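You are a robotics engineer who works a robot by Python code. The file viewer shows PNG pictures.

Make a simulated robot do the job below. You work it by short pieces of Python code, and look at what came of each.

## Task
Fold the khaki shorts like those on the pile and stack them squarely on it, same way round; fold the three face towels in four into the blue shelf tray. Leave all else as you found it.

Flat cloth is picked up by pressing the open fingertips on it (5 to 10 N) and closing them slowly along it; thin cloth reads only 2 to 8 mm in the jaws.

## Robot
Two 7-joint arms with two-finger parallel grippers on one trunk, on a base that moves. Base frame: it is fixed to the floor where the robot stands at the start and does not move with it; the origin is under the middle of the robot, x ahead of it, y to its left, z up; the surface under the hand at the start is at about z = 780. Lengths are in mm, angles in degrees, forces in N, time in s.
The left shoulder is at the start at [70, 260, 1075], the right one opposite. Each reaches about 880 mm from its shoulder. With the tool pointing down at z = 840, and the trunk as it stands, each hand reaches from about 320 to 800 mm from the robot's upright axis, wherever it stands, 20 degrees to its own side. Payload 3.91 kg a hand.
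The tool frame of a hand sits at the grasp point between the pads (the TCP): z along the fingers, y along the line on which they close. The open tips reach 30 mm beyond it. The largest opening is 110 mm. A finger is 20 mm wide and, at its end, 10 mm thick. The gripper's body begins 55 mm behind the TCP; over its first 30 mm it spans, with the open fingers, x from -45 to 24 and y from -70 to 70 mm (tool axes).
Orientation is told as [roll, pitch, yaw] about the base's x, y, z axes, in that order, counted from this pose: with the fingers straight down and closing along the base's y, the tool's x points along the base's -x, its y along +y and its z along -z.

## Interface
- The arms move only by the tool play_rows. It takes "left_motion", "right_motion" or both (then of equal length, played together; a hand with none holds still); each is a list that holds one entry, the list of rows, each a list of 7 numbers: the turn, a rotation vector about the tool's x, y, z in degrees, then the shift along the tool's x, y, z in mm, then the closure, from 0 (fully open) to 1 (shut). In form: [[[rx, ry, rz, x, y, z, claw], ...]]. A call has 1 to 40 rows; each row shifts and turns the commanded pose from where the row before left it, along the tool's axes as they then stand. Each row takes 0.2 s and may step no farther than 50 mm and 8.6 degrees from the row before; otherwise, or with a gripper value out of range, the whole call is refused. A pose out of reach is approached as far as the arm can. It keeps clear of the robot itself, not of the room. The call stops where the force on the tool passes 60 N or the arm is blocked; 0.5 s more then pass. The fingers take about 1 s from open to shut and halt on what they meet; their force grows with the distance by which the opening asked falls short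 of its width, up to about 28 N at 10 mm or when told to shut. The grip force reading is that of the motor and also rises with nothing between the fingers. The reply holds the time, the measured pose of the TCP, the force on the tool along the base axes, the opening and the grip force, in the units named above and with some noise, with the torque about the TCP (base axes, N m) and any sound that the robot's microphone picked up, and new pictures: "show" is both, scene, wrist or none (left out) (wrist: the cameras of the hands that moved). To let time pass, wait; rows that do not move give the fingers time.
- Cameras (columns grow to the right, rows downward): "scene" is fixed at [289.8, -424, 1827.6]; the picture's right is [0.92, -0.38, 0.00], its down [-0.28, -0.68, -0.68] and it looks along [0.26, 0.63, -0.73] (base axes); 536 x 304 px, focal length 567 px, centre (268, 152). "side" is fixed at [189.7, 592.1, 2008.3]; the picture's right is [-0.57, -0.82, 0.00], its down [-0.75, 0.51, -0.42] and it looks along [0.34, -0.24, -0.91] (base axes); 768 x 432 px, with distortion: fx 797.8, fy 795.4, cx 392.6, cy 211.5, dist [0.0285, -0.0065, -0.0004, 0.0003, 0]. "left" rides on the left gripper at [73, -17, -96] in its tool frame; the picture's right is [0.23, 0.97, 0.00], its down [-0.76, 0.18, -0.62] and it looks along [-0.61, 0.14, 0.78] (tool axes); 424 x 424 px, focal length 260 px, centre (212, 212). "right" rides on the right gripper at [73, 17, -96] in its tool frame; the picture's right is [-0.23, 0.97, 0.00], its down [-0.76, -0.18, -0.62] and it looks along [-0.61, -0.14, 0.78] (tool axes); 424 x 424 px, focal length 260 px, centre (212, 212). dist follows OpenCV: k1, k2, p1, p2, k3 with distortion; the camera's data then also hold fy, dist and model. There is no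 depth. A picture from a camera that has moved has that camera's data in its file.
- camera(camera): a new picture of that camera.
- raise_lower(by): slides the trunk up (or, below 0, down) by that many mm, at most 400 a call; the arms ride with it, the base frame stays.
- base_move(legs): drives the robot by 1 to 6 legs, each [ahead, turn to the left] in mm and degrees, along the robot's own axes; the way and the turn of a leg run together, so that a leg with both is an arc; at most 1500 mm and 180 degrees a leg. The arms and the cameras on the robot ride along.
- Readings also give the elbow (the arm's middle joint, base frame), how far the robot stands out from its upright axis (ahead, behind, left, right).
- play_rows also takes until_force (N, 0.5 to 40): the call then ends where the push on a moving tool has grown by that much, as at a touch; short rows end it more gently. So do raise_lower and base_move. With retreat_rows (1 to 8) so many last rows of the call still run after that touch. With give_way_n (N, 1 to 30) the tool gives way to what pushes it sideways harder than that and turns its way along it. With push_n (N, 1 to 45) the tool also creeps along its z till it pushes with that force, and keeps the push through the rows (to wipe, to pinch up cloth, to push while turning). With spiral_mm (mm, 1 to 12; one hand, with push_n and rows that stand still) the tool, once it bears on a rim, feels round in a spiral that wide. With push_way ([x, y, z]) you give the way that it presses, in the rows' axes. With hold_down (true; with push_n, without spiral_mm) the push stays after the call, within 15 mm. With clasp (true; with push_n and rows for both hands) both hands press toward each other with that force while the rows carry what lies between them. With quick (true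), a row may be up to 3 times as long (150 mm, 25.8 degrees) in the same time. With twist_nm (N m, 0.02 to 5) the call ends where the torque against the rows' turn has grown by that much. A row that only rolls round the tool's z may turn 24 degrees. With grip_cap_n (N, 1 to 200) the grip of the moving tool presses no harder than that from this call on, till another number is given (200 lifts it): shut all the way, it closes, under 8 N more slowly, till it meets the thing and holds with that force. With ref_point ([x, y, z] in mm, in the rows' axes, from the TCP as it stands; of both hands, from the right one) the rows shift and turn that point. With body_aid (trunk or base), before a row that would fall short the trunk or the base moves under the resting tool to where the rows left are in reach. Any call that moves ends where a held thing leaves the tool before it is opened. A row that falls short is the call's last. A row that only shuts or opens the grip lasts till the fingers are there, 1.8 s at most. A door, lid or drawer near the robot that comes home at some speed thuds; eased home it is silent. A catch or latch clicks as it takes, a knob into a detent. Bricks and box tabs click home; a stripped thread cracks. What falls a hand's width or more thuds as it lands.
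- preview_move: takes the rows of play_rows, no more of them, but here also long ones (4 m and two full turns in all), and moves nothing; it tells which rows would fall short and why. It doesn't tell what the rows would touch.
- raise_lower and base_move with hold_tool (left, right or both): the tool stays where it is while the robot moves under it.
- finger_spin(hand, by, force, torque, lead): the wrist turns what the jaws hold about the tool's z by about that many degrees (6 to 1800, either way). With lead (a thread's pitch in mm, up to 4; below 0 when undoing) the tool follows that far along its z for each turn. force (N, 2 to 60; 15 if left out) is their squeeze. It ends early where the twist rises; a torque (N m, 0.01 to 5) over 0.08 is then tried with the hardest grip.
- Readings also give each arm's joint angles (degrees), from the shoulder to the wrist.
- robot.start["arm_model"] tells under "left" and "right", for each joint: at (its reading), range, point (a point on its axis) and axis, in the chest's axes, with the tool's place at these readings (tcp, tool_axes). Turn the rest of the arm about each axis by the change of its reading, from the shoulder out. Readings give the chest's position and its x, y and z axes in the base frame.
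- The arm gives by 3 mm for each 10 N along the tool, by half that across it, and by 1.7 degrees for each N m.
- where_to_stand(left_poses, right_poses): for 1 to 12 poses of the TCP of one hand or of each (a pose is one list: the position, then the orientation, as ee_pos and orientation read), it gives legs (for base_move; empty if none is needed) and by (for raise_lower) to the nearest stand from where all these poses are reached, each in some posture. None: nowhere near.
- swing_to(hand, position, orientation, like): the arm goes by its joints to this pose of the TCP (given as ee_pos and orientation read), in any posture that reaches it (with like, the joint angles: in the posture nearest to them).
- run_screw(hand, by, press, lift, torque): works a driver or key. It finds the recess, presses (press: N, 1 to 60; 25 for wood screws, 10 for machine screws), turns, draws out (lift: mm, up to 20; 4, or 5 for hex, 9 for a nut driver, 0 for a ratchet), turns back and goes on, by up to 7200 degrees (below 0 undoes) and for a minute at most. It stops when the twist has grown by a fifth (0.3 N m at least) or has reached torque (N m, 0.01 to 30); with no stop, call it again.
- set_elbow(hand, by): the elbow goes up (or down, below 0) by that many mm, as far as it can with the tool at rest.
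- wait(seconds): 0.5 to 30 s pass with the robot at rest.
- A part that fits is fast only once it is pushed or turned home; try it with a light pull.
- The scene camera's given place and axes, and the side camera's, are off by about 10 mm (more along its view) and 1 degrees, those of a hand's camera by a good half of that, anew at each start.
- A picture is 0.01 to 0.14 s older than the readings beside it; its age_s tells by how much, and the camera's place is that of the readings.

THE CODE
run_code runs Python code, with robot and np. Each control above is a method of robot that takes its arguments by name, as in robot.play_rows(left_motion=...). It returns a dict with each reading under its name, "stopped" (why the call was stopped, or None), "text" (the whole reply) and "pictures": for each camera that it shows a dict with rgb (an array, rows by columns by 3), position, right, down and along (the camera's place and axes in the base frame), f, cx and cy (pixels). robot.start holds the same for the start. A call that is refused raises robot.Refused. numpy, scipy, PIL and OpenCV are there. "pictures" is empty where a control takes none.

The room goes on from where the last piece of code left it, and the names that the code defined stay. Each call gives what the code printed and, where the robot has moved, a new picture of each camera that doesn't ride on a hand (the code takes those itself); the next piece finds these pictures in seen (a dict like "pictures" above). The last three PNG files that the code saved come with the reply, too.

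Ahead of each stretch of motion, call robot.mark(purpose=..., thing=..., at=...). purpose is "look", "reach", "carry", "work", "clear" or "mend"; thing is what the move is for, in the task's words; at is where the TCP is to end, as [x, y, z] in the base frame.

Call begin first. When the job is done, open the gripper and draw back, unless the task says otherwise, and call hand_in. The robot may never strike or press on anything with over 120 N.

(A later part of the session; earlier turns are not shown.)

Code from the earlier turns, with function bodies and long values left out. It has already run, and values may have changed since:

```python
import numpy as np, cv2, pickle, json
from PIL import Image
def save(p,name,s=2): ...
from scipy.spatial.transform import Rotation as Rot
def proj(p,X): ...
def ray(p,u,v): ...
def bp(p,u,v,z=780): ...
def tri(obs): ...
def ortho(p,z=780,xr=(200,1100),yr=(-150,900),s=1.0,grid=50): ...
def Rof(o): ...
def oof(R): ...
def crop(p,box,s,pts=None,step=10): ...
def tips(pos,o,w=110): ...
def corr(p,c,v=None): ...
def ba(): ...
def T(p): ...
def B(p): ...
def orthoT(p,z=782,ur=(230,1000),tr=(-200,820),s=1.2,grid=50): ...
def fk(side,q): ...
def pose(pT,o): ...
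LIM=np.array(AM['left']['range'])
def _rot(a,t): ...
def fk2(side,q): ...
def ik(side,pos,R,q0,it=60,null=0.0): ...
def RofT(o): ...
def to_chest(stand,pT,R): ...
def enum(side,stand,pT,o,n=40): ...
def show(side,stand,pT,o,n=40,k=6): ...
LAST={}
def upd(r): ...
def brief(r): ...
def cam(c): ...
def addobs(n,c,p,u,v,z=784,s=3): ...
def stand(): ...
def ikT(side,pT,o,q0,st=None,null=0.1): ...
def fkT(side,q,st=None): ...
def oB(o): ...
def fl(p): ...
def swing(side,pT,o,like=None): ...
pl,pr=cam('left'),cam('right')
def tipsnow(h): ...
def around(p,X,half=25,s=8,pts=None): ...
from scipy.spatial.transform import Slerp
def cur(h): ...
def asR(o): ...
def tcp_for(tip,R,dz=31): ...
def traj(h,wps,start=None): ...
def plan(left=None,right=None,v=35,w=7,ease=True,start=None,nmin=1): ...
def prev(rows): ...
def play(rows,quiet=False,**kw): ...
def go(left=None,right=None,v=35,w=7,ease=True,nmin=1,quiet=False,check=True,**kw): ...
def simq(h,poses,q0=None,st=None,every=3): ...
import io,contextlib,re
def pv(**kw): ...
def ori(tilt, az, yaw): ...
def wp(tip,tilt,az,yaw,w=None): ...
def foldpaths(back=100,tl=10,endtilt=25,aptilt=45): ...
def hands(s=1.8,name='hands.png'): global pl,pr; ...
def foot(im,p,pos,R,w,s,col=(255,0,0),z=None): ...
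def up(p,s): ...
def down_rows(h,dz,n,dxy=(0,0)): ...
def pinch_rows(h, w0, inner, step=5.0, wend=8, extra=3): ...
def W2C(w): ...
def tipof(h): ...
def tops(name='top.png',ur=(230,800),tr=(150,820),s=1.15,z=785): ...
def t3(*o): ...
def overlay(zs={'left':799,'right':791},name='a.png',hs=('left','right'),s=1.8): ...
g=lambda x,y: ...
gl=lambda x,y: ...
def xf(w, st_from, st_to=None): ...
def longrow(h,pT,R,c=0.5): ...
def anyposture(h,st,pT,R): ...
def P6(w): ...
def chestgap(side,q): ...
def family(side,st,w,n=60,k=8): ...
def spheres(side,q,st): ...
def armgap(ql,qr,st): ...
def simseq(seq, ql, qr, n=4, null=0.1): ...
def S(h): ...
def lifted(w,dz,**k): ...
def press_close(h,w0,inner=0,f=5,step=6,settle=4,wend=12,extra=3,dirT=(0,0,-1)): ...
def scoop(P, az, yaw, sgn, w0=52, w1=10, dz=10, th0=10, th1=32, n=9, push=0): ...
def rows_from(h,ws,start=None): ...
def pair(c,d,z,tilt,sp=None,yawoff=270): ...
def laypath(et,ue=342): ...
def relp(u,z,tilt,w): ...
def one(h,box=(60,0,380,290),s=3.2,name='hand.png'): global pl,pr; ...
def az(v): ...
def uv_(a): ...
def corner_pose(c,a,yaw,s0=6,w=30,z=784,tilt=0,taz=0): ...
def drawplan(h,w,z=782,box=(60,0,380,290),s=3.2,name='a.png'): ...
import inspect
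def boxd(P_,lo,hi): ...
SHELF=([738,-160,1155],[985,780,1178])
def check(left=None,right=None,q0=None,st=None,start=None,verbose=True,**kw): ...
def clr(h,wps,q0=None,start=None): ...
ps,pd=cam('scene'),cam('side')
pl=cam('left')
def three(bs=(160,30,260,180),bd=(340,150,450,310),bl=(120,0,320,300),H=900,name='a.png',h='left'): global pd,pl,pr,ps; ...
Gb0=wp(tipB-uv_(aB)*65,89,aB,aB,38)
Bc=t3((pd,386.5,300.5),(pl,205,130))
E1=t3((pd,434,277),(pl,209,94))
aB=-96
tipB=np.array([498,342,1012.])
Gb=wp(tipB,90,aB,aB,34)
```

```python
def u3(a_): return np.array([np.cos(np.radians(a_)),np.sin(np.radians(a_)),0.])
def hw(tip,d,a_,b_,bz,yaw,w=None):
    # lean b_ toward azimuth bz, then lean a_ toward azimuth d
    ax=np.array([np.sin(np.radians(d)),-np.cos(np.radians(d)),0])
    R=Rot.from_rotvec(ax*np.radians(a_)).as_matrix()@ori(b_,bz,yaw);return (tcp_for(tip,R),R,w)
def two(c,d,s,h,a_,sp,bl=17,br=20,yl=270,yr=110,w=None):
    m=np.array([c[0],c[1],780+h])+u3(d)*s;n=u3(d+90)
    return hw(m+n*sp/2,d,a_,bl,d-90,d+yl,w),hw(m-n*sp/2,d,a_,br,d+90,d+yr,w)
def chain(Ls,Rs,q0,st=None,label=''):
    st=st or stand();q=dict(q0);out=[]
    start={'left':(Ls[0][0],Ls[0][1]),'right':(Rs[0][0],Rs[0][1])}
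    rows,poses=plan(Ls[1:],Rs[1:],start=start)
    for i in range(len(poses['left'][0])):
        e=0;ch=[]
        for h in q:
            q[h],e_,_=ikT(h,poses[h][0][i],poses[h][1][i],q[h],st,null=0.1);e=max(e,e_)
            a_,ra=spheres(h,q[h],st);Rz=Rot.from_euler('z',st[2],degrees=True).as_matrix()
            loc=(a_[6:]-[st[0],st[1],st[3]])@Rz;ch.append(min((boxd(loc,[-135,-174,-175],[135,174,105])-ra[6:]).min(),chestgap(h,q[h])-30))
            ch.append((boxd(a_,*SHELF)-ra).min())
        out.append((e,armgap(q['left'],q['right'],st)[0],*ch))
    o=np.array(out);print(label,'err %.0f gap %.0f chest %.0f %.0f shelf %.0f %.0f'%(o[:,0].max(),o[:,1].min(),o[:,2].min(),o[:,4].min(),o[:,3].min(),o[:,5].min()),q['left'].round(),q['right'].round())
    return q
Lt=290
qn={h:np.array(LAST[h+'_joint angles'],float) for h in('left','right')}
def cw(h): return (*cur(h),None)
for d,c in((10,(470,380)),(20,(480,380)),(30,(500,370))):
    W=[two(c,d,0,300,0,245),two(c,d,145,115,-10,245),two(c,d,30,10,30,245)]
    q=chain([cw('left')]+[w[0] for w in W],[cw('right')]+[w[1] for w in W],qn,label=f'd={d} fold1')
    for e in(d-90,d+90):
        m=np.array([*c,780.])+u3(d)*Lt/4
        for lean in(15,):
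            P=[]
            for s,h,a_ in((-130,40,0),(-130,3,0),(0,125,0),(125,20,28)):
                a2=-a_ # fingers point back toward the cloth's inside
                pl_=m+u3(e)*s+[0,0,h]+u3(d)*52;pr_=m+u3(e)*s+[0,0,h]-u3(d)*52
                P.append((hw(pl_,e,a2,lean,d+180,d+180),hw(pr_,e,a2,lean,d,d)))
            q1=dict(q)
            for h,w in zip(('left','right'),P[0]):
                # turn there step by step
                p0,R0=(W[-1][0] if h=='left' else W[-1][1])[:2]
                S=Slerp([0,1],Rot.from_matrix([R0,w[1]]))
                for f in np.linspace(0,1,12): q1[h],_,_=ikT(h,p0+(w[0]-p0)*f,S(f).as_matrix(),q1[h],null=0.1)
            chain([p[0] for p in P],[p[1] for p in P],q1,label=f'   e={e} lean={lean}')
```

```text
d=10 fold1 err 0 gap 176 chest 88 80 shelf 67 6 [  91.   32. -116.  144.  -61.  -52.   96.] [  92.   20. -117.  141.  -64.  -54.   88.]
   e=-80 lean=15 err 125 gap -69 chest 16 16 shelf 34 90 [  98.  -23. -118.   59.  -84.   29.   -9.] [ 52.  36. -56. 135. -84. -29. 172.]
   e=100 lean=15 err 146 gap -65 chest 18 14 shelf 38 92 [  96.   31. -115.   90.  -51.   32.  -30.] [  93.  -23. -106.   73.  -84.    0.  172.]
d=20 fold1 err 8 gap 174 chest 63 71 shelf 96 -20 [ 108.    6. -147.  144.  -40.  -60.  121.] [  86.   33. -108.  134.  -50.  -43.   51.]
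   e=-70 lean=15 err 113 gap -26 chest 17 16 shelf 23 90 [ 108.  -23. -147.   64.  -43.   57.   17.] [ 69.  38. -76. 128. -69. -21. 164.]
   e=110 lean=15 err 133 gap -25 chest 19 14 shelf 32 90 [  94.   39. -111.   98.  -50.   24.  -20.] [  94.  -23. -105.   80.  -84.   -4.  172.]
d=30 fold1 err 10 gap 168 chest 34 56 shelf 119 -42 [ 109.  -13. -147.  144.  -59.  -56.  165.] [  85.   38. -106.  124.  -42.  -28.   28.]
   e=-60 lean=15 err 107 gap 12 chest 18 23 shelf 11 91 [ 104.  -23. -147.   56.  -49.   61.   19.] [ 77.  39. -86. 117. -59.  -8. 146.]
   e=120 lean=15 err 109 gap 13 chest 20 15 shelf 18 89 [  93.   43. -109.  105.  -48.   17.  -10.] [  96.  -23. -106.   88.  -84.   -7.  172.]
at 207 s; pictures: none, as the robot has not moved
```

```python
print(LIM)
def pvl(Ls,Rs):
    rows={}
    for h,ws in(('left',Ls),('right',Rs)):
        if ws: rows[h]=rows_from(h,[(w[0],w[1],0) for w in ws])
    with contextlib.redirect_stdout(io.StringIO()): t=prev(rows)
    return re.sub(r'; with body_aid[^)]*','',t)
def seq(m,d,f1,f2,a1=25,a2=20,lean=15,Lt=290):
    # m: centre of the half-folded towel; f1=+1: open edge on the -d side; f2: sign of second fold
    m=np.array([*m,780.]);c=m[:2]-u3(d)[:2]*Lt/4
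    if f1>0: W=[two(c,d,0,300,0,245),two(c,d,145,115,-5,245),two(c,d,30,10,a1,245)]
    else: W=[two(c,d,145,300,0,245),two(c,d,0,115,5,245),two(c,d,115,10,-a1,245)]
    g_=d if d>0 else d+180   # towards the left hand
    e=g_-90 if f2>0 else g_+90
    for s,h,a_ in ((-130,60,0),(-130,3,0),(0,125,0),(125,20,a2)):
        pl_=m+u3(e)*s+[0,0,h]+u3(g_)*52;pr_=m+u3(e)*s+[0,0,h]-u3(g_)*52
        W.append((hw(pl_,e,-a_,lean,g_+180,g_+180),hw(pr_,e,-a_,lean,g_,g_)))
    return W
for d in(55,45,-35,-45):
  for m in((540,380),):
    for f1 in(1,-1):
        for f2 in(1,-1):
            W=seq(m,d,f1,f2);print(d,m,f1,f2,pvl([w[0] for w in W],[w[1] for w in W])[:330])
```

```text
[[ -66.  170.]
 [ -23.  147.]
 [-147.  147.]
 [   2.  144.]
 [ -84.   84.]
 [-115.  115.]
 [-172.  172.]]
55 (540, 380) 1 1 left hand would fall short: row 1, 3, 4, 7 (row 1: joint 4 at its end (1 is at the shoulder); short by 65.0 mm and 40.0 degrees; no clear posture reaches the last pose from here; it does with the base 100.0 mm ahead and 0.0 to the left; it does with the tool turned by [-6.0, -13.0, 4.0] degrees about the base axes)
right hand wo
55 (540, 380) 1 -1 left hand would fall short: row 1, 3, 4 (row 1: joint 4 at its end (1 is at the shoulder); short by 65.0 mm and 40.0 degrees; another posture of the arm reaches the last pose)
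right hand would fall short: row 7 (row 7: joint 5, 7 at its end (1 is at the shoulder); short by 126.0 mm and 15.0 degrees; the last pose is in reach wit
55 (540, 380) -1 1 left hand would fall short: row 2, 3, 7 (row 2: joint 4 at its end (1 is at the shoulder); short by 124.0 mm and 3.0 degrees; no clear posture reaches the last pose from here; it does with the base 100.0 mm ahead and 0.0 to the left; it does with the tool turned by [-6.0, -13.0, 4.0] degrees about the base axes)
right hand would
55 (540, 380) -1 -1 left hand would fall short: row 2, 3 (row 2: joint 4 at its end (1 is at the shoulder); short by 124.0 mm and 3.0 degrees; another posture of the arm reaches the last pose)
right hand would fall short: row 3, 4, 7 (row 3: joint 3 at its end (1 is at the shoulder); short by 35.0 mm and 6.0 degrees; the last pose is in reach with 
45 (540, 380) 1 1 left hand would fall short: row 3, 4, 7 (row 3: joint 3, 4 at its end (1 is at the shoulder); short by 68.0 mm and 13.0 degrees; no clear posture reaches the last pose from here; it does with the base 200.0 mm ahead and 0.0 to the left; it does with the tool turned by [4.0, -30.0, -2.0] degrees about the base axes)
right hand wo
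45 (540, 380) 1 -1 left hand would fall short: row 3, 4 (row 3: joint 3, 4 at its end (1 is at the shoulder); short by 68.0 mm and 13.0 degrees; another posture of the arm reaches the last pose)
right hand would fall short: row 6, 7 (row 6: joint 5, 7 at its end (1 is at the shoulder); short by 24.0 mm and 0.0 degrees; the last pose is in reach wi
45 (540, 380) -1 1 left hand would fall short: row 2, 3, 7 (row 2: joint 4 at its end (1 is at the shoulder); short by 101.0 mm and 2.0 degrees; no clear posture reaches the last pose from here; it does with the base 200.0 mm ahead and 0.0 to the left; it does with the tool turned by [4.0, -30.0, -2.0] degrees about the base axes)
right hand would
45 (540, 380) -1 -1 left hand would fall short: row 2, 3 (row 2: joint 4 at its end (1 is at the shoulder); short by 101.0 mm and 2.0 degrees; another posture of the arm reaches the last pose)
right hand would fall short: row 3, 6, 7 (row 3: joint 3 at its end (1 is at the shoulder); short by 14.0 mm and 2.0 degrees; the last pose is in reach with 
-35 (540, 380) 1 1 left hand would fall short: row 4, 5, 6 (row 4: joint 7 at its end (1 is at the shoulder); short by 25.0 mm and 9.0 degrees; another posture of the arm reaches the last pose)
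right hand would fall short: row 3, 4, 7 (row 3: the arm would meet the robot's body; short by 67.0 mm and 11.0 degrees; no clear posture reaches the last 
-35 (540, 380) 1 -1 left hand would fall short: row 7 (row 7: joint 7 at its end (1 is at the shoulder); short by 127.0 mm and 15.0 degrees; the last pose is in reach with the trunk moved by 150.0 mm)
right hand would fall short: row 3, 4 (row 3: the arm would meet the robot's body; short by 67.0 mm and 11.0 degrees; another posture of the arm reac
-35 (540, 380) -1 1 left hand would fall short: row 3, 4, 5, 6 (row 3: joint 3 at its end (1 is at the shoulder); short by 29.0 mm and 5.0 degrees; another posture of the arm reaches the last pose)
right hand would fall short: row 2, 3, 7 (row 2: joint 4 at its end (1 is at the shoulder); short by 107.0 mm and 2.0 degrees; no clear posture reaches 
-35 (540, 380) -1 -1 left hand would fall short: row 3, 4, 7 (row 3: joint 3 at its end (1 is at the shoulder); short by 29.0 mm and 5.0 degrees; the last pose is in reach with the trunk moved by 150.0 mm)
right hand would fall short: row 2, 3 (row 2: joint 4 at its end (1 is at the shoulder); short by 107.0 mm and 2.0 degrees; another posture of th
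-45 (540, 380) 1 1 right hand would fall short: row 1, 3, 4, 7 (row 1: joint 7 at its end (1 is at the shoulder); short by 10.0 mm and 3.0 degrees; the last pose is in reach with the trunk moved by -50.0 mm)
-45 (540, 380) 1 -1 left hand would fall short: row 7 (row 7: joint 7 at its end (1 is at the shoulder); short by 76.0 mm and 9.0 degrees; the last pose is in reach with the trunk moved by -100.0 mm)
right hand would fall short: row 1, 3, 4 (row 1: joint 7 at its end (1 is at the shoulder); short by 10.0 mm and 3.0 degrees; another posture of the a
-45 (540, 380) -1 1 left hand would fall short: row 3, 4 (row 3: joint 3 at its end (1 is at the shoulder); short by 46.0 mm and 9.0 degrees; another posture of the arm reaches the last pose)
right hand would fall short: row 2, 3, 4, 7 (row 2: the arm would meet the robot's body; short by 84.0 mm and 2.0 degrees; the last pose is in reach with the 
-45 (540, 380) -1 -1 left hand would fall short: row 3, 4, 7 (row 3: joint 3 at its end (1 is at the shoulder); short by 46.0 mm and 9.0 degrees; the last pose is in reach with the trunk moved by -100.0 mm)
right hand would fall short: row 2, 3, 4 (row 2: the arm would meet the robot's body; short by 84.0 mm and 2.0 degrees; another posture of the a
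at 207 s; pictures: scene, side
```

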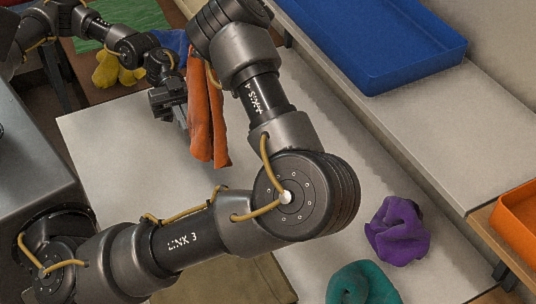

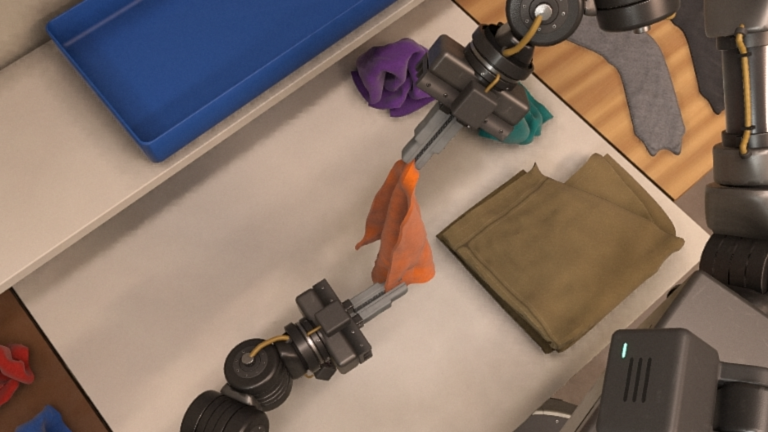

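```python
import time
from scipy.optimize import minimize
def margin(side,q):
    m=np.minimum(q-LIM[:,0],LIM[:,1]-q);return m
def bestq(side,st,p,R,q0,ign7=False,it=25):
    # slide along the self-motion to gain joint margin and chest room
    pc,Rc,Rz=to_chest(st,p,R);q,e,_=ik(side,pc,Rc,q0,null=0.1)
    if e>1: return q,-e
    def sc(q):
        m=margin(side,q);m=m[:6] if ign7 else m
        return min(m.min(),(chestgap(side,q)-38)*0.7)
    s=sc(q);step=8.
    for k in range(it):
        t,Rk,P_,A_=fk2(side,q);J=np.vstack([np.cross(A_,t-P_).T,300*A_.T]);n=np.linalg.svd(J)[2][-1];imp=False
        for sg in(1,-1):
            q2,e2,_=ik(side,pc,Rc,np.clip(q+sg*step*n,LIM[:,0],LIM[:,1]),it=6)
            if e2<1 and sc(q2)>s+0.05: q,s,imp=q2,sc(q2),True;break
        if not imp:
            step/=2
            if step<2: break
        if s>25: break
    return q,s
t0=time.time()
for cz in(1050,1120,1200,1280):
    print('chest',cz,' right hand vertical, TCP z 830; columns lateral -100..200')
    for f in range(280,761,60):
        row=[];q=np.array([95,30,-115,120,-60,-20,40.])
        for l in range(-100,201,50):
            q2,s=bestq('right',(0,0,0,cz),np.array([f,l,830.]),Rof([0,0,130]),q,ign7=True)
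            if s>-1:q=q2
            row.append(s)
        print('  ',f,np.round(row).astype(int))
print(time.time()-t0)
```

```text
chest 1050  right hand vertical, TCP z 830; columns lateral -100..200
   280 [-11   4  11   9   3 -21 -62]
   340 [  7  12  19  13   6  -4 -41]
   400 [ 18  23  21  15   8   0 -36]
   460 [  27   26   21   15    8   -3 -179]
   520 [  24   25   20   13    5  -20 -156]
   580 [ 23  22  16   7 -84 -62 -99]
   640 [  19   15    6   -8  -38  -72 -107]
   700 [  -9  -28  -28  -42  -65  -93 -125]
   760 [-124 -135 -159 -166 -100 -124 -152]
chest 1120  right hand vertical, TCP z 830; columns lateral -100..200
   280 [  1   6  12   7   1 -24 -57]
   340 [  9  15  17  11   5  -7 -43]
   400 [ 21  25  20  14   7   0 -38]
   460 [  26   26   20   14    7   -5 -217]
   520 [  25   25   19   13    4  -20 -202]
   580 [  23   22   15    7  -94  -65 -103]
   640 [  21   15    5  -11  -42  -75 -111]
   700 [  -9 -161  -29 -172  -68  -97 -129]
   760 [-181 -663 -284 -219 -104 -128 -156]
chest 1200  right hand vertical, TCP z 830; columns lateral -100..200
   280 [  7  13  12   7   2 -22 -54]
   340 [ 17  22  16  11   5  -7 -42]
   400 [ 25  25  19  13   7  -2 -39]
   460 [  25   25   20   14    7   -8 -220]
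   520 [  25   24   19   12    3 -300 -204]
   580 [  24   21   14    4  -33  -70 -107]
   640 [  21   12    2  -19  -49  -82 -117]
   700 [ -32 -335  -38 -195 -231 -233 -137]
   760 [-142 -472 -273  -95 -262 -137 -166]
chest 1280  right hand vertical, TCP z 830; columns lateral -100..200
   280 [ 18  18  13   8   3 -13 -44]
   340 [ 22  22  17  12   6  -3 -38]
   400 [  24   24   19   13    7   -3 -287]
   460 [  25   25   19   13    6  -68 -338]
   520 [  25   24   18   10    1 -277 -344]
   580 [  25   19   11  -17  -40  -76 -113]
   640 [  15    3  -13  -33  -61  -93 -127]
   700 [-341 -510 -148 -276  -92 -119 -150]
   760 [-164 -185 -301 -277 -652 -153 -180]
2.703552007675171
at 207 s; pictures: none, as the robot has not moved
```

```python
QA={'left':np.array([95,30,-115,120,-60,-20,60.]),'right':np.array([95,30,-115,120,-60,-20,60.])}
def seedq(h,st,w):
    best=(None,-1e9)
    for q7 in(-100,0,100):
        q0=QA[h].copy();q0[6]=q7;q,s=bestq(h,st,w[0],w[1],q0,it=10)
        if s>best[1] and q[0]>45: best=(q,s)
    return best if best[0] is not None else (QA[h],-99)
def score(W,st,verbose=False):
    q={};S=[]
    for i,ww in enumerate(W):
        row=[]
        for h,w in zip(('left','right'),ww):
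            if i==0: q[h],s=seedq(h,st,w)
            else: q[h],s=bestq(h,st,w[0],w[1],q[h],it=10)
            a_,ra=spheres(h,q[h],st);Rz=Rot.from_euler('z',st[2],degrees=True).as_matrix();loc=(a_[6:]-[st[0],st[1],st[3]])@Rz
            row+=[s,((boxd(a_,*SHELF)-ra).min())/2,((boxd(loc,[-135,-174,-175],[135,174,105])-ra[6:]).min()-30)/2]
        row.append((armgap(q['left'],q['right'],st)[0])/2);S.append(row)
        if verbose: print(np.round(row),q['left'].round(),q['right'].round())
        elif min(row)<-8: break
    return np.min(S)
def F1(m,d,f1,a1=12,b=8,Lt=290):
    c=np.array(m)-u3(d)[:2]*Lt/4;k=dict(bl=b,br=b)
    if f1>0: return [two(c,d,0,270,0,245,**k),two(c,d,145,115,0,245,**k),two(c,d,28,10,a1,245,**k)]
    return [two(c,d,145,270,0,245,**k),two(c,d,0,115,0,245,**k),two(c,d,117,10,-a1,245,**k)]
def F2(m,d,f2,a2=12,lean=13,sp=104,yo=0):
    m=np.array([*m,780.]);g_=d if np.sin(np.radians(d-10.6))>0 else d+180;e=g_-90 if f2>0 else g_+90;W=[]
    for s,h,a_ in ((-128,3,0),(0,125,0),(125,20,a2)):
        pl_=m+u3(e)*s+[0,0,h]+u3(g_)*sp/2;pr_=m+u3(e)*s+[0,0,h]-u3(g_)*sp/2
        W.append((hw(pl_,e,-a_,lean,g_+180,g_+180+yo),hw(pr_,e,-a_,lean,g_,g_+yo)))
    return W
t0=time.time();res=[]
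H0=10.6
for back in(0,70):
  for cz in(1170,):
    o=np.array([95.7,282.2])-u3(H0)[:2]*back;st=(o[0],o[1],H0,cz)
    for dr in(-75,-60,-45,-30,30,45,60):
      for f in(430,460,490):
        for l in(-30,0,30):
            m=o+u3(H0)[:2]*f+u3(H0+90)[:2]*l;d=dr+H0
            s1=[score(F1(m,d,f1),st) for f1 in(1,-1)]
            if max(s1)<-8: continue
            s2=[score(F2(m,d,f2),st) for f2 in(1,-1)]
            res.append((min(max(s1),max(s2)),back,cz,dr,f,l,np.round(s1),np.round(s2)))
res.sort(key=lambda a:-a[0])
for r_ in res[:25]: print(r_)
print([r_ for r_ in res if r_[1]==0][:8])
print(time.time()-t0)
```

```text
(np.float64(2.4370546354699627), 70, 1170, -60, 490, 30, array([   2., -167.]), array([-35.,   3.]))
(np.float64(0.8484339809296557), 70, 1170, -60, 490, 0, array([  1., -11.]), array([-30.,   7.]))
(np.float64(-1.2055453516562626), 70, 1170, -60, 490, -30, array([ -1., -14.]), array([-187.,    7.]))
(np.float64(-1.8282410700799132), 70, 1170, 60, 430, -30, array([-2., -9.]), array([  2., -27.]))
(np.float64(-1.828241070080067), 0, 1170, 60, 430, -30, array([ -2., -12.]), array([  2., -27.]))
(np.float64(-2.7507351694401), 70, 1170, -75, 430, 0, array([ -3., -22.]), array([10.,  2.]))
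(np.float64(-2.750735169440141), 0, 1170, -75, 430, 0, array([ -3., -11.]), array([9., 2.]))
(np.float64(-4.013789466877121), 70, 1170, -45, 490, -30, array([  9., -18.]), array([-35.,  -4.]))
(np.float64(-6.070468496746912), 0, 1170, -45, 490, -30, array([ -6., -12.]), array([-35.,  -4.]))
(np.float64(-6.381073143170397), 0, 1170, 60, 430, 0, array([ -6., -13.]), array([  7., -26.]))
(np.float64(-6.381073143170486), 70, 1170, 60, 430, 0, array([ -6., -13.]), array([  7., -26.]))
(np.float64(-6.61372347911063), 70, 1170, 45, 490, 30, array([ -7., -18.]), array([-35.,  -4.]))
(np.float64(-7.037265390443906), 0, 1170, -60, 490, -30, array([ -7., -14.]), array([-160.,    7.]))
(np.float64(-7.9589158911738265), 0, 1170, -75, 460, 30, array([ -8., -19.]), array([8., 5.]))
(np.float64(-7.9589158911738265), 70, 1170, -75, 460, 30, array([ -8., -19.]), array([8., 5.]))
(np.float64(-8.98699464439087), 0, 1170, -45, 430, 30, array([0., 5.]), array([ -9., -65.]))
(np.float64(-8.98699464439087), 70, 1170, -45, 430, 30, array([0., 5.]), array([ -9., -65.]))
(np.float64(-10.38417926398692), 70, 1170, 45, 490, 0, array([ -7., -10.]), array([-43., -10.]))
(np.float64(-10.385177712992968), 0, 1170, -45, 490, 0, array([ -6., -12.]), array([-43., -10.]))
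(np.float64(-10.385177712992993), 70, 1170, -45, 490, 0, array([ 13., -17.]), array([-43., -10.]))
(np.float64(-11.611597213315779), 70, 1170, -45, 430, 0, array([-3.,  2.]), array([-12., -48.]))
(np.float64(-11.611597213315886), 0, 1170, -45, 430, 0, array([-3.,  2.]), array([-12., -48.]))
(np.float64(-11.84493584024437), 0, 1170, -45, 430, -30, array([-3., -7.]), array([-12., -41.]))
(np.float64(-11.844935840244407), 70, 1170, -45, 430, -30, array([-3., -7.]), array([-12., -41.]))
(np.float64(-12.684773214966986), 0, 1170, 30, 460, 0, array([ -1., -12.]), array([-13., -16.]))
[(np.float64(-1.828241070080067), 0, 1170, 60, 430, -30, array([ -2., -12.]), array([  2., -27.])), (np.float64(-2.750735169440141), 0, 1170, -75, 430, 0, array([ -3., -11.]), array([9., 2.])), (np.float64(-6.070468496746912), 0, 1170, -45, 490, -30, array([ -6., -12.]), array([-35.,  -4.])), (np.float64(-6.381073143170397), 0, 1170, 60, 430, 0, array([ -6., -13.]), array([  7., -26.])), (np.float64(-7.037265390443906), 0, 1170, -60, 490, -30, array([ -7., -14.]), array([-160.,    7.])), (np.float64(-7.9589158911738265), 0, 1170, -75, 460, 30, array([ -8., -19.]), array([8., 5.])), (np.float64(-8.98699464439087), 0, 1170, -45, 430, 30, array([0., 5.]), array([ -9., -65.])), (np.float64(-10.385177712992968), 0, 1170, -45, 490, 0, array([ -6., -12.]), array([-43., -10.]))]
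34.07616949081421
at 207 s; pictures: none, as the robot has not moved
```

```python
def ev(ww,q,st,it=6):
    row=[];qq={}
    for h,w in zip(('left','right'),ww):
        qq[h],s=bestq(h,st,w[0],w[1],q[h],it=it)
        a_,ra=spheres(h,qq[h],st);Rz=Rot.from_euler('z',st[2],degrees=True).as_matrix();loc=(a_[6:]-[st[0],st[1],st[3]])@Rz
        row+=[s,((boxd(a_,*SHELF)-ra).min())/2,((boxd(loc,[-135,-174,-175],[135,174,105])-ra[6:]).min()-30)/2]
    row.append((armgap(qq['left'],qq['right'],st)[0])/2);return np.array(row),qq
def optw(fn,x0,lo,hi,q,st,cap=12,step=8):
    x=np.array(x0,float);f=lambda r_,x:-np.log(np.exp(-np.minimum(r_,cap+4)/3).sum())*3-0.0015*((x-x0)**2).sum()
    if q is None: q={h:seedq(h,st,w)[0] for h,w in zip(('left','right'),fn(x))}
    r_,q=ev(fn(x),q,st);s=f(r_,x)
    while step>=4 and r_.min()<cap:
        imp=False
        for i in range(len(x)):
            for sg in(1,-1):
                y=x.copy();y[i]=np.clip(y[i]+sg*step,lo[i],hi[i])
                if y[i]==x[i]: continue
                r2,q2=ev(fn(y),q,st,it=3)
                if f(r2,y)>s+0.05: x,r_,q,s,imp=y,r2,q2,f(r2,y),True;break
        if not imp: step/=2
    return x,r_,q
def w1(c,d,s,h,sp=245):
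    m=np.array([c[0],c[1],780+h])+u3(d)*s;n=u3(d+90)
    return lambda x:(hw(m+n*sp/2,d,x[0],x[2],d-90,d+270+x[4]),hw(m-n*sp/2,d,x[1],x[3],d+90,d+110+x[5]))
def w2(m,g_,e,s,h,sp=104):
    m=np.array([m[0],m[1],780+h])+u3(e)*s
    return lambda x:(hw(m+u3(g_)*sp/2,e,x[0],x[2],g_+180,g_+180+x[4]),hw(m-u3(g_)*sp/2,e,x[1],x[3],g_,g_+x[5]))
def layout(st,dr,f,l,verbose=False):
    o=np.array(st[:2]);m=o+u3(st[2])[:2]*f+u3(st[2]+90)[:2]*l;d=dr+st[2];c=m-u3(d)[:2]*Lt/4;out=[];q=None
    for s,h,a0,al,ah in((0,270,0,-30,30),(145,115,0,-35,35),(28,10,20,8,30)):
        x,r_,q=optw(w1(c,d,s,h),[a0,a0,15,15,0,0],[al,al,3,0,-10,-15],[ah,ah,30,30,10,20],q,st);out.append(r_.min())
        if verbose: print(x,r_.round(),q['left'].round(),q['right'].round())
    g_=d if dr>0 else d+180;o2=[]
    for e in(g_-90,g_+90):
        q=None;oo=[]
        for s,h,a0,al,ah in((-128,3,5,-4,14),(0,125,0,-30,30),(125,20,-18,-30,-4)):
            x,r_,q=optw(w2(m,g_,e,s,h),[a0,a0,13,13,0,0],[al,al,0,0,-15,-15],[ah,ah,22,22,15,15],q,st);oo.append(r_.min())
            if verbose: print(round(e),x,r_.round(),q['left'].round(),q['right'].round())
        o2.append(np.round(oo))
    return np.round(out),o2
t0=time.time();st=(95.7,282.2,10.6,1170)
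for dr in(-70,-55,-40,45,60):
    for f in(440,475): print(dr,f,layout(st,dr,f,0),round(time.time()-t0))
```

```text
-70 440 (array([7., 8., 2.]), [array([17., 20., 13.]), array([15., 20., 12.])]) 3
-70 475 (array([14.,  8.,  7.]), [array([16., 26., 11.]), array([12., 25., 13.])]) 6
-55 440 (array([13., 16., 11.]), [array([14., 17., 14.]), array([19., 16.,  9.])]) 8
-55 475 (array([13., 13., 13.]), [array([ 17.,  23., -72.]), array([14., 23., 14.])]) 10
-40 440 (array([12., 17., 14.]), [array([ 11.,   9., -88.]), array([12., 17.,  5.])]) 15
-40 475 (array([19., 16., 15.]), [array([13., 16., -9.]), array([ 6., 16.,  8.])]) 19
45 440 (array([6., 8., 8.]), [array([   3.,    7., -109.]), array([14., 16.,  6.])]) 24
45 475 (array([13., 13., 10.]), [array([  14.,   17., -101.]), array([ 9., 17.,  9.])]) 27
60 440 (array([13.,  9.,  9.]), [array([15., 17., 17.]), array([21., 17., 11.])]) 30
60 475 (array([-5.,  5., 11.]), [array([13., 24., 11.]), array([15., 24., 13.])]) 33
at 207 s; pictures: none, as the robot has not moved
```

```python
st=stand();print(st)
print(layout(st,-55,460,25,True))
```

```text
(np.float64(95.67314535638663), np.float64(282.16897288258986), 10.600000000000001, 1124.8)
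[ 0.  8. 15.  7.  0.  8.] [ 19.  37. 116.  13. 137.  21.  78.] [ 133.   15. -128.   88.  -63.   57.   15.] [138.  -4. -87. 123. -69.  32. 159.]
[16. -8.  7.  0.  0.  0.] [ 29.  16. 129.  19.  66.  83.  74.] [ 108.   11. -113.   82.  -55.   22.   21.] [ 113.   21. -107.  125.  -63.   15.  140.]
[20.  8. 15.  0.  0.  8.] [ 35.  63. 147.  10.  68.  39.  78.] [  94.   32. -112.   98.  -48.   12.   10.] [ 102.  -13. -111.  121.  -72.   -1.  158.]
46 [-3.  5.  5. 13. -8.  0.] [19. 93. 46. 19. 47. 78. 17.] [  98.   -4. -110.  125.  -63.   -9.  153.] [  92.   24. -105.  125.  -63.   -6.   63.]
46 [ 0.  0. 13. 13.  0.  0.] [ 17. 105.  76.  26.  36. 118.  27.] [ 111.   18. -102.  127.  -66.    2.  144.] [ 112.    8. -112.   96.  -58.   27.   57.]
46 [-18.  -4.  13.  22.   0.   0.] [ 32.  51. 146.   9.  17. 124.  36.] [  98.   28. -115.   94.  -52.   20.  106.] [  97.  -14. -138.   45.  -39.   58.   47.]
226 [ 5. -3. 13. 21.  0.  0.] [ 29.  62. 138.  15.  21. 127.  36.] [  97.   27. -113.  101.  -55.    3.  109.] [  94.   -8. -122.   51.  -50.   40.   36.]
226 [ 0.  0. 13. 13.  0.  0.] [ 17. 105.  76.  30.  36. 116.  27.] [ 112.   18. -103.  127.  -65.    2.  144.] [ 114.    8. -115.   97.  -54.   29.   58.]
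226 [ -4. -10.   5.  21. -15.   0.] [14. 95. 36. 17. 61. 79. 22.] [ 102.   -9. -108.  127.  -70.   -8.  154.] [ 84.  33. -93. 127. -65.  -5.  55.]
(array([13., 16., 10.]), [array([17., 17.,  9.]), array([15., 17., 14.])])
at 207 s; pictures: none, as the robot has not moved
```

```python
D1=-44.4;M1=np.array([95.7,282.2])+u3(10.6)[:2]*460+u3(100.6)[:2]*25;C1=M1-u3(D1)[:2]*72;print(M1,C1)
S0=w1(C1,D1,0,320,240)([0,6,15,10,0,8])
Lw=[wp([520,400,1075],60,-105,-105),wp([555,480,1100],33,-122,-122),S0[0]]
Rw=[wp([505,315,1225],36,75,118),wp([445,342,1150],20,55,92),S0[1]]
check(left=Lw,right=Rw);print(pv(left=Lw,right=Rw))
rows,poses=plan(Lw,Rw)
print([round(np.linalg.norm((a_+Ra[:,2]*30)-(b_+Rb[:,2]*30))) for a_,Ra,b_,Rb in zip(*poses['left'],*poses['right'])])
```

```text
[543.3 391.4] [491.8 441.8]
n 16 err 0.0 armgap 140.0 @ 7 shelf L/R [ 80. 181.] table [134. 312.] 
 qL [ 139.   12. -134.   84.  -61.   66.   13.] qR [144.   1. -86. 121. -68.  37. 156.]
every row is in reach
[242, 236, 223, 206, 191, 180, 173, 166, 163, 166, 175, 188, 204, 221, 234, 240]
at 207 s; pictures: scene, side
```

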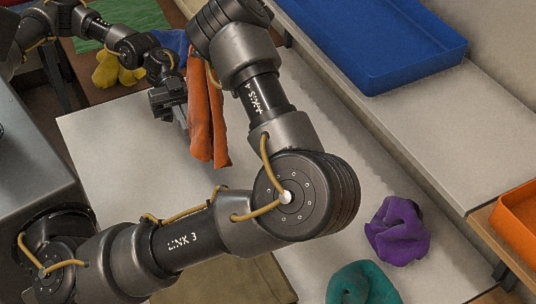

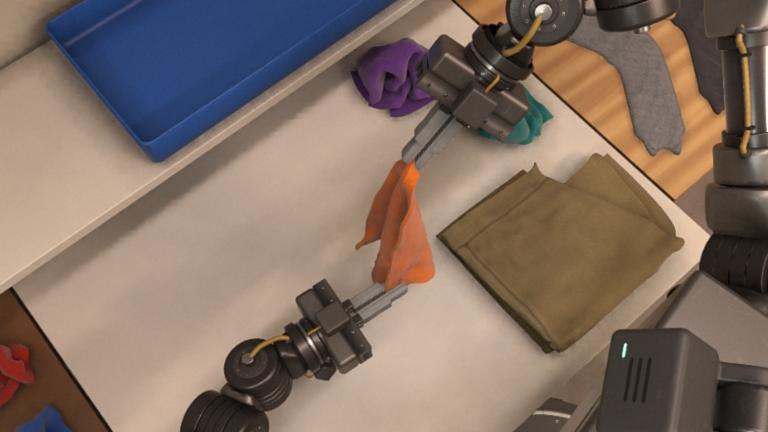

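```python
robot.mark(purpose='work',thing='orange face towel: spread it between both hands',at=fl(B(S0[0][0])))
go(left=Lw,right=Rw,v=25,w=6)
hands()
```

```text
t=210.3 stop=None
 left: T[ 579.7  532.8 1129.9] o[   0.3  -14.8 -134.4] F[-0.5  0.5 -0.4] w=3.1 g=27.9 q=[ 141.   12. -135.   86.  -57.   66.   17.] el=[ 357.  655. 1401.]
 right: T[ 402.2  355.5 1130.2] o[-9.9 -6.1 74.7] F[ 0.1 -0.3 -0.2] w=2.7 g=28.0 q=[143.   1. -85. 121. -69.  37. 156.] el=[ 431.  106. 1429.]
 base T[ 95.7 282.2] h=10.6 chest z=1124.2
 EXTRA: left joints allow a turn about the tool's z of: [200.0, -170.0] | right joints allow a turn about the tool's z of: [10.0, -330.0]
at 211 s; pictures: scene, side, hands.png
```

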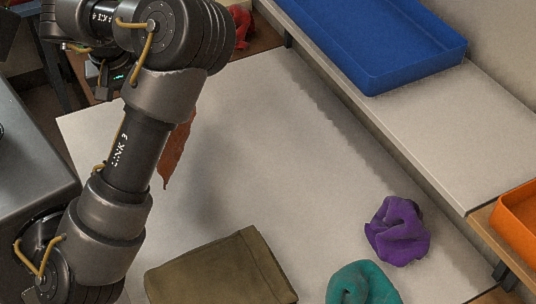

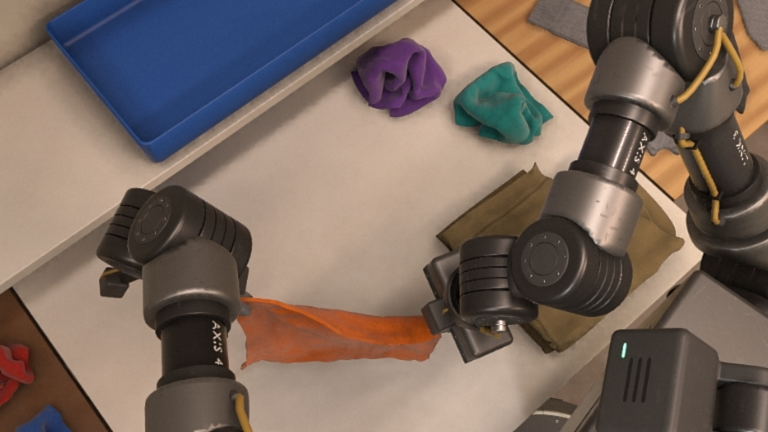

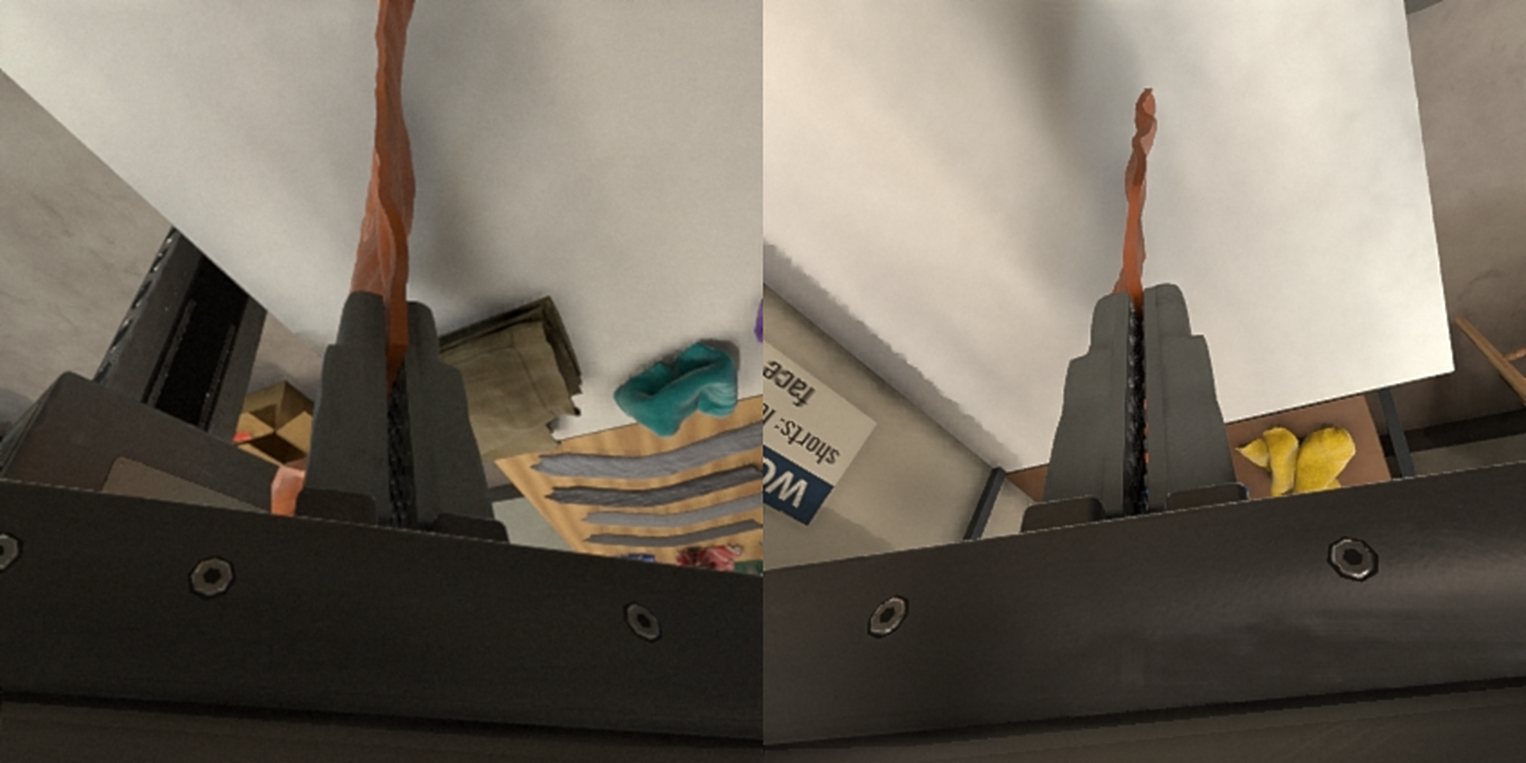

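```python
three(bs=(140,100,220,200),bd=(220,270,460,390),bl=(150,0,280,200),H=520,h='right')
print(tipof('left'),tipof('right'))
```

```text
[ 574.3  527.1 1099.9] [ 408.2  357.2 1099.8]
at 214 s; pictures: a.png
```

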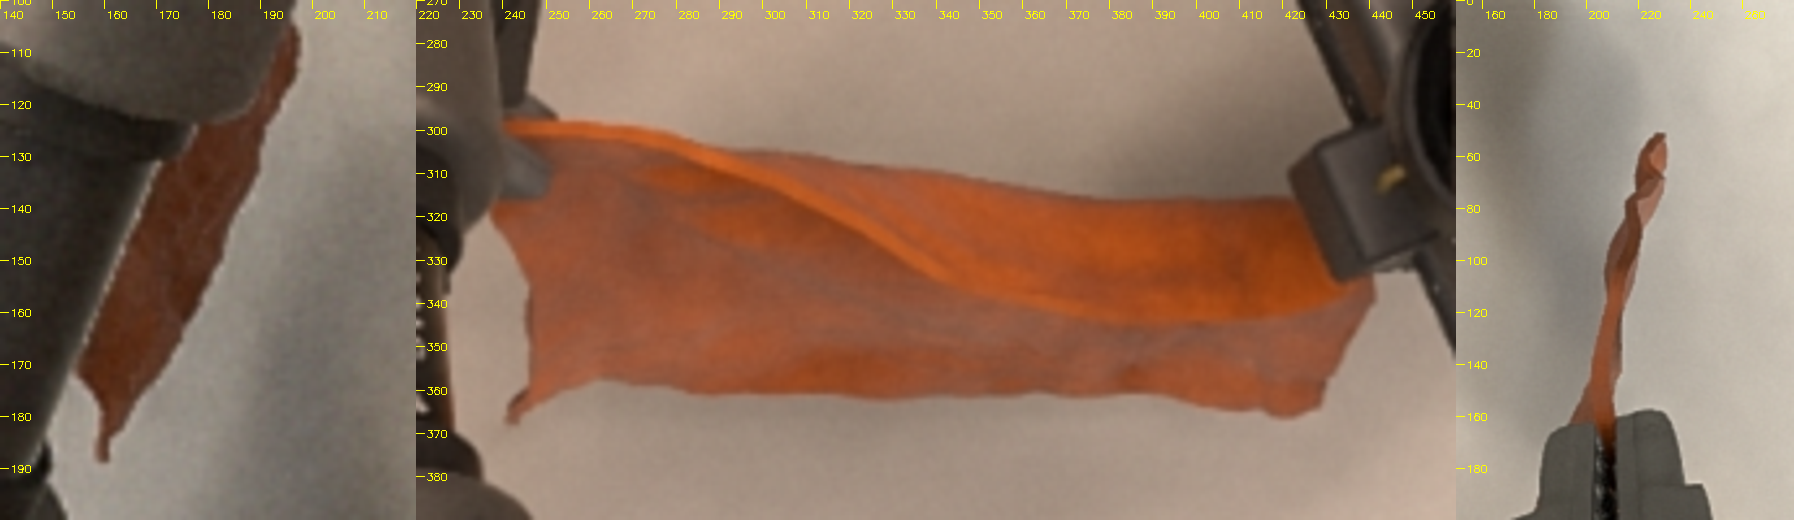

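```python
Dn=t3((pd,428,362),(ps,160,188),(pr,229,51))
Df=T(bp(pd,241.5,367,Dn[2]));print(Df,np.linalg.norm(Df-Dn),az(Df-Dn))
Df2=T(bp(pd,245,361,Dn[2]));print(Df2,np.linalg.norm(Df2-Dn))
def sd(p,c=None,d=None):
    c=C1 if c is None else c;d=D1 if d is None else d;v=np.array(p)[:2]-c[:2];return np.round([v@u3(d)[:2],v@u3(d+90)[:2]],1)
print(sd(Dn),sd(Df),sd(tipof('left')),sd(tipof('right')))
```

```text
[419.8 357.2 852.8] [array([1.2, 0.5]), array([0.5, 0.1]), array([-0. ,  1.6])]
[592.3 572.9 852.8] 276.222083060877 51.33322992792429
[596.3 563.7 852.8] 271.7094522504371
[   7.7 -110.8] [-19.9 164. ] [ -0.8 118.6] [  -0.6 -119. ]
at 214 s; pictures: none, as the robot has not moved
```

```python
def ray(p,u,v):
    a_=bp(p,u,v,800);o=np.array(p['position']);v_=a_-o;return o,v_/np.linalg.norm(v_)
o,r1=ray(ps,166,176);_,r2=ray(ps,196,113);nrm=np.cross(r1,r2)
for u,v in((420,366),(390,361),(340,362),(300,361),(262,358),(247,361)):
    o2,r_=ray(pd,u,v);X_=T(o2+r_*((o-o2)@nrm)/(r_@nrm));print((u,v),X_,sd(X_),proj(ps,B(X_))[0].round())
```

```text
Traceback (most recent call last):
  File "code2", line 19, in bp
    d=ray(p,u,v); return p['position']+d*(z-p['position'][2])/d[2]
  File "code97", line 2, in ray
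    a_=bp(p,u,v,800);o=np.array(p['position']);v_=a_-o;return o,v_/np.linalg.norm(v_)
  File "code2", line 19, in bp
    d=ray(p,u,v); return p['position']+d*(z-p['position'][2])/d[2]
  File "code97", line 2, in ray
    a_=bp(p,u,v,800);o=np.array(p['position']);v_=a_-o;return o,v_/np.linalg.norm(v_)
RecursionError: maximum recursion depth exceeded
at 214 s; pictures: none, as the robot has not moved
```

```python
import linecache
src=''.join(linecache.getlines('code2'))
exec(src[src.index('def ray'):src.index('def bp')])
o_=np.array(ps['position']);nrm=np.cross(ray(ps,166,176),ray(ps,196,113))
for u,v in((420,366),(390,361),(340,362),(300,361),(262,358),(247,361)):
    o2=np.array(pd['position']);r_=ray(pd,u,v);X_=T(o2+r_*((o_-o2)@nrm)/(r_@nrm));print((u,v),X_,sd(X_),proj(ps,B(X_))[0].round())
# check that no other old helper was shadowed
import re,collections
defs=collections.defaultdict(list)
for k_ in list(linecache.cache):
    if str(k_).startswith('code'):
        for nm in re.findall(r'^def (\w+)',''.join(linecache.getlines(k_)),re.M): defs[nm].append(k_)
print({k:v for k,v in defs.items() if len(v)>1});print([k for k in defs if not callable(globals().get(k))])
```

```text
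(420, 366) [425.7 369.6 845.2] [  3.3 -97.8] [161. 186.]
(390, 361) [458.2 400.3 855.1] [  5.  -53.1] [170. 169.]
(340, 362) [505.5 457.1 850.2] [-1.  20.6] [180. 147.]
(300, 361) [544.7 501.5 850.4] [-4.  79.7] [188. 130.]
(262, 358) [583.1 542.  855.4] [ -4.9 135.4] [196. 114.]
(247, 361) [596.  561.4 847.7] [ -9.3 158.4] [198. 110.]
{'ray': ['code2', 'code97'], 'W2C': ['code20', 'code24', 'code26']}
[]
at 214 s; pictures: none, as the robot has not moved
```

```python
C1=C1-u3(D1+90)[:2]*0
def path1(c,d,pts,sp=241):
    W=[w1(c,d,s,h,sp)(x) for s,h,x in pts];return [w[0] for w in W],[w[1] for w in W]
Lw,Rw=path1(C1,D1,[(6,268,[2,5,15,10,0,8]),(40,222,[5,3,15,10,0,6]),(150,118,[12,-4,13,7,0,3])])
qq=check(left=Lw,right=Rw);print(pv(left=Lw,right=Rw))
robot.mark(purpose='work',thing='orange face towel: lay its lower half on the table',at=fl(B(Lw[-1][0])))
go(left=Lw,right=Rw,v=20,w=6)
hands()
```

```text
n 11 err 0.0 armgap 158.0 @ 0 shelf L/R [  6. 145.] table [109. 114.] 
 qL [ 109.    7. -118.   72.  -54.   35.   18.] qR [ 116.   21. -109.  131.  -62.    6.  142.]
every row is in reach
t=217.4 stop=None
 left: T[683.1 433.  927.5] o[  12.2  -12.8 -137.2] F[-0.6  0.8 -0.2] w=3.1 g=27.9 q=[ 111.    6. -124.   75.  -46.   37.   23.] el=[ 470.  632. 1247.]
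 right: T[514.5 244.8 929.3] o[ 0.5 -7.9 68.5] F[ 0.3 -0.2  0.3] w=2.6 g=28.0 q=[ 113.   22. -105.  132.  -66.    6.  142.] el=[ 565.   -8. 1260.]
 base T[ 95.7 282.2] h=10.6 chest z=1124.8
 EXTRA: left joints allow a turn about the tool's z of: [210.0, -170.0] | right joints allow a turn about the tool's z of: [30.0, -310.0]
at 217 s; pictures: scene, side, hands.png
```

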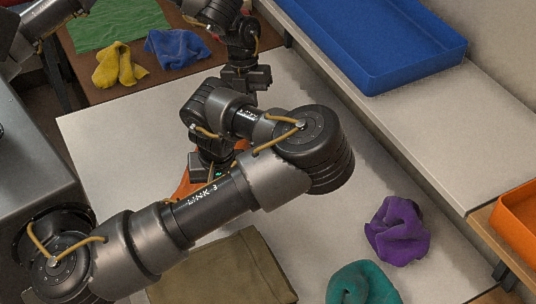

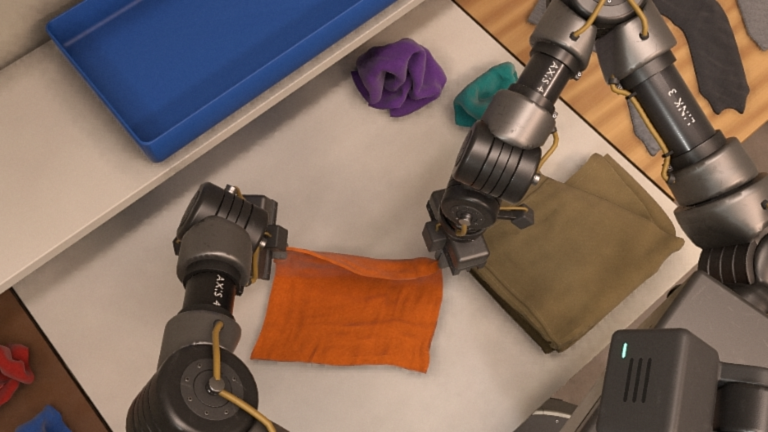

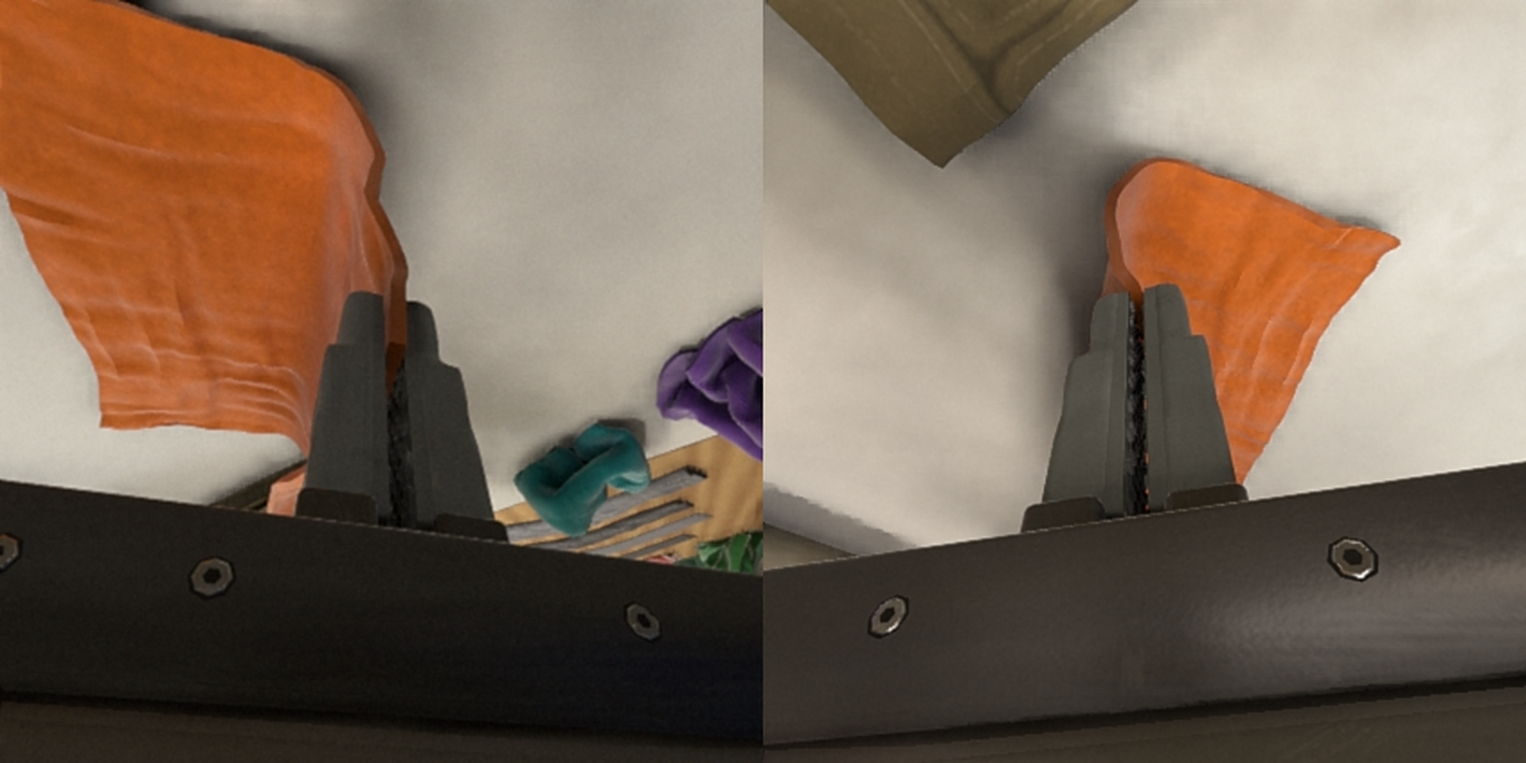

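```python
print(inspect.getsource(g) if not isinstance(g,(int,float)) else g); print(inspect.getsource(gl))
pd=cam('side')
for nm,X_ in(('sideL',bp(pd,251,358,783)),('sideR',bp(pd,427,372,783)),('rR',bp(pr,(1401-763)/1.8,242/1.8,783)),('lR',bp(pl,100/1.8,427/1.8,783)),('l edge',bp(pl,200/1.8,22/1.8,783)),('r edge',bp(pr,(1230-763)/1.8,178/1.8,783))): print(nm,T(X_),sd(T(X_)))
print(sd(tipof('left')),sd(tipof('right')),tipof('left')[2],tipof('right')[2])
Image.fromarray(crop(pd,(230,220,470,390),5,step=20)).save('a.png')
```

```text
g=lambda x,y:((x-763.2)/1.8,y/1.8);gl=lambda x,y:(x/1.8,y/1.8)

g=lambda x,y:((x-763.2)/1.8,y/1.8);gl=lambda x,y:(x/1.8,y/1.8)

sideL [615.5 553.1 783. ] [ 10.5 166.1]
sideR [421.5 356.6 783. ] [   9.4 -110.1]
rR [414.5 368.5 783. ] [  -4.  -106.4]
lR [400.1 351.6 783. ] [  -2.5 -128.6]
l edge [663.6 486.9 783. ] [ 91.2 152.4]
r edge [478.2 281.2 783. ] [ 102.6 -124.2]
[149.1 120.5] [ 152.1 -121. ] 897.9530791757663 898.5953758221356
at 217 s; pictures: a.png
```

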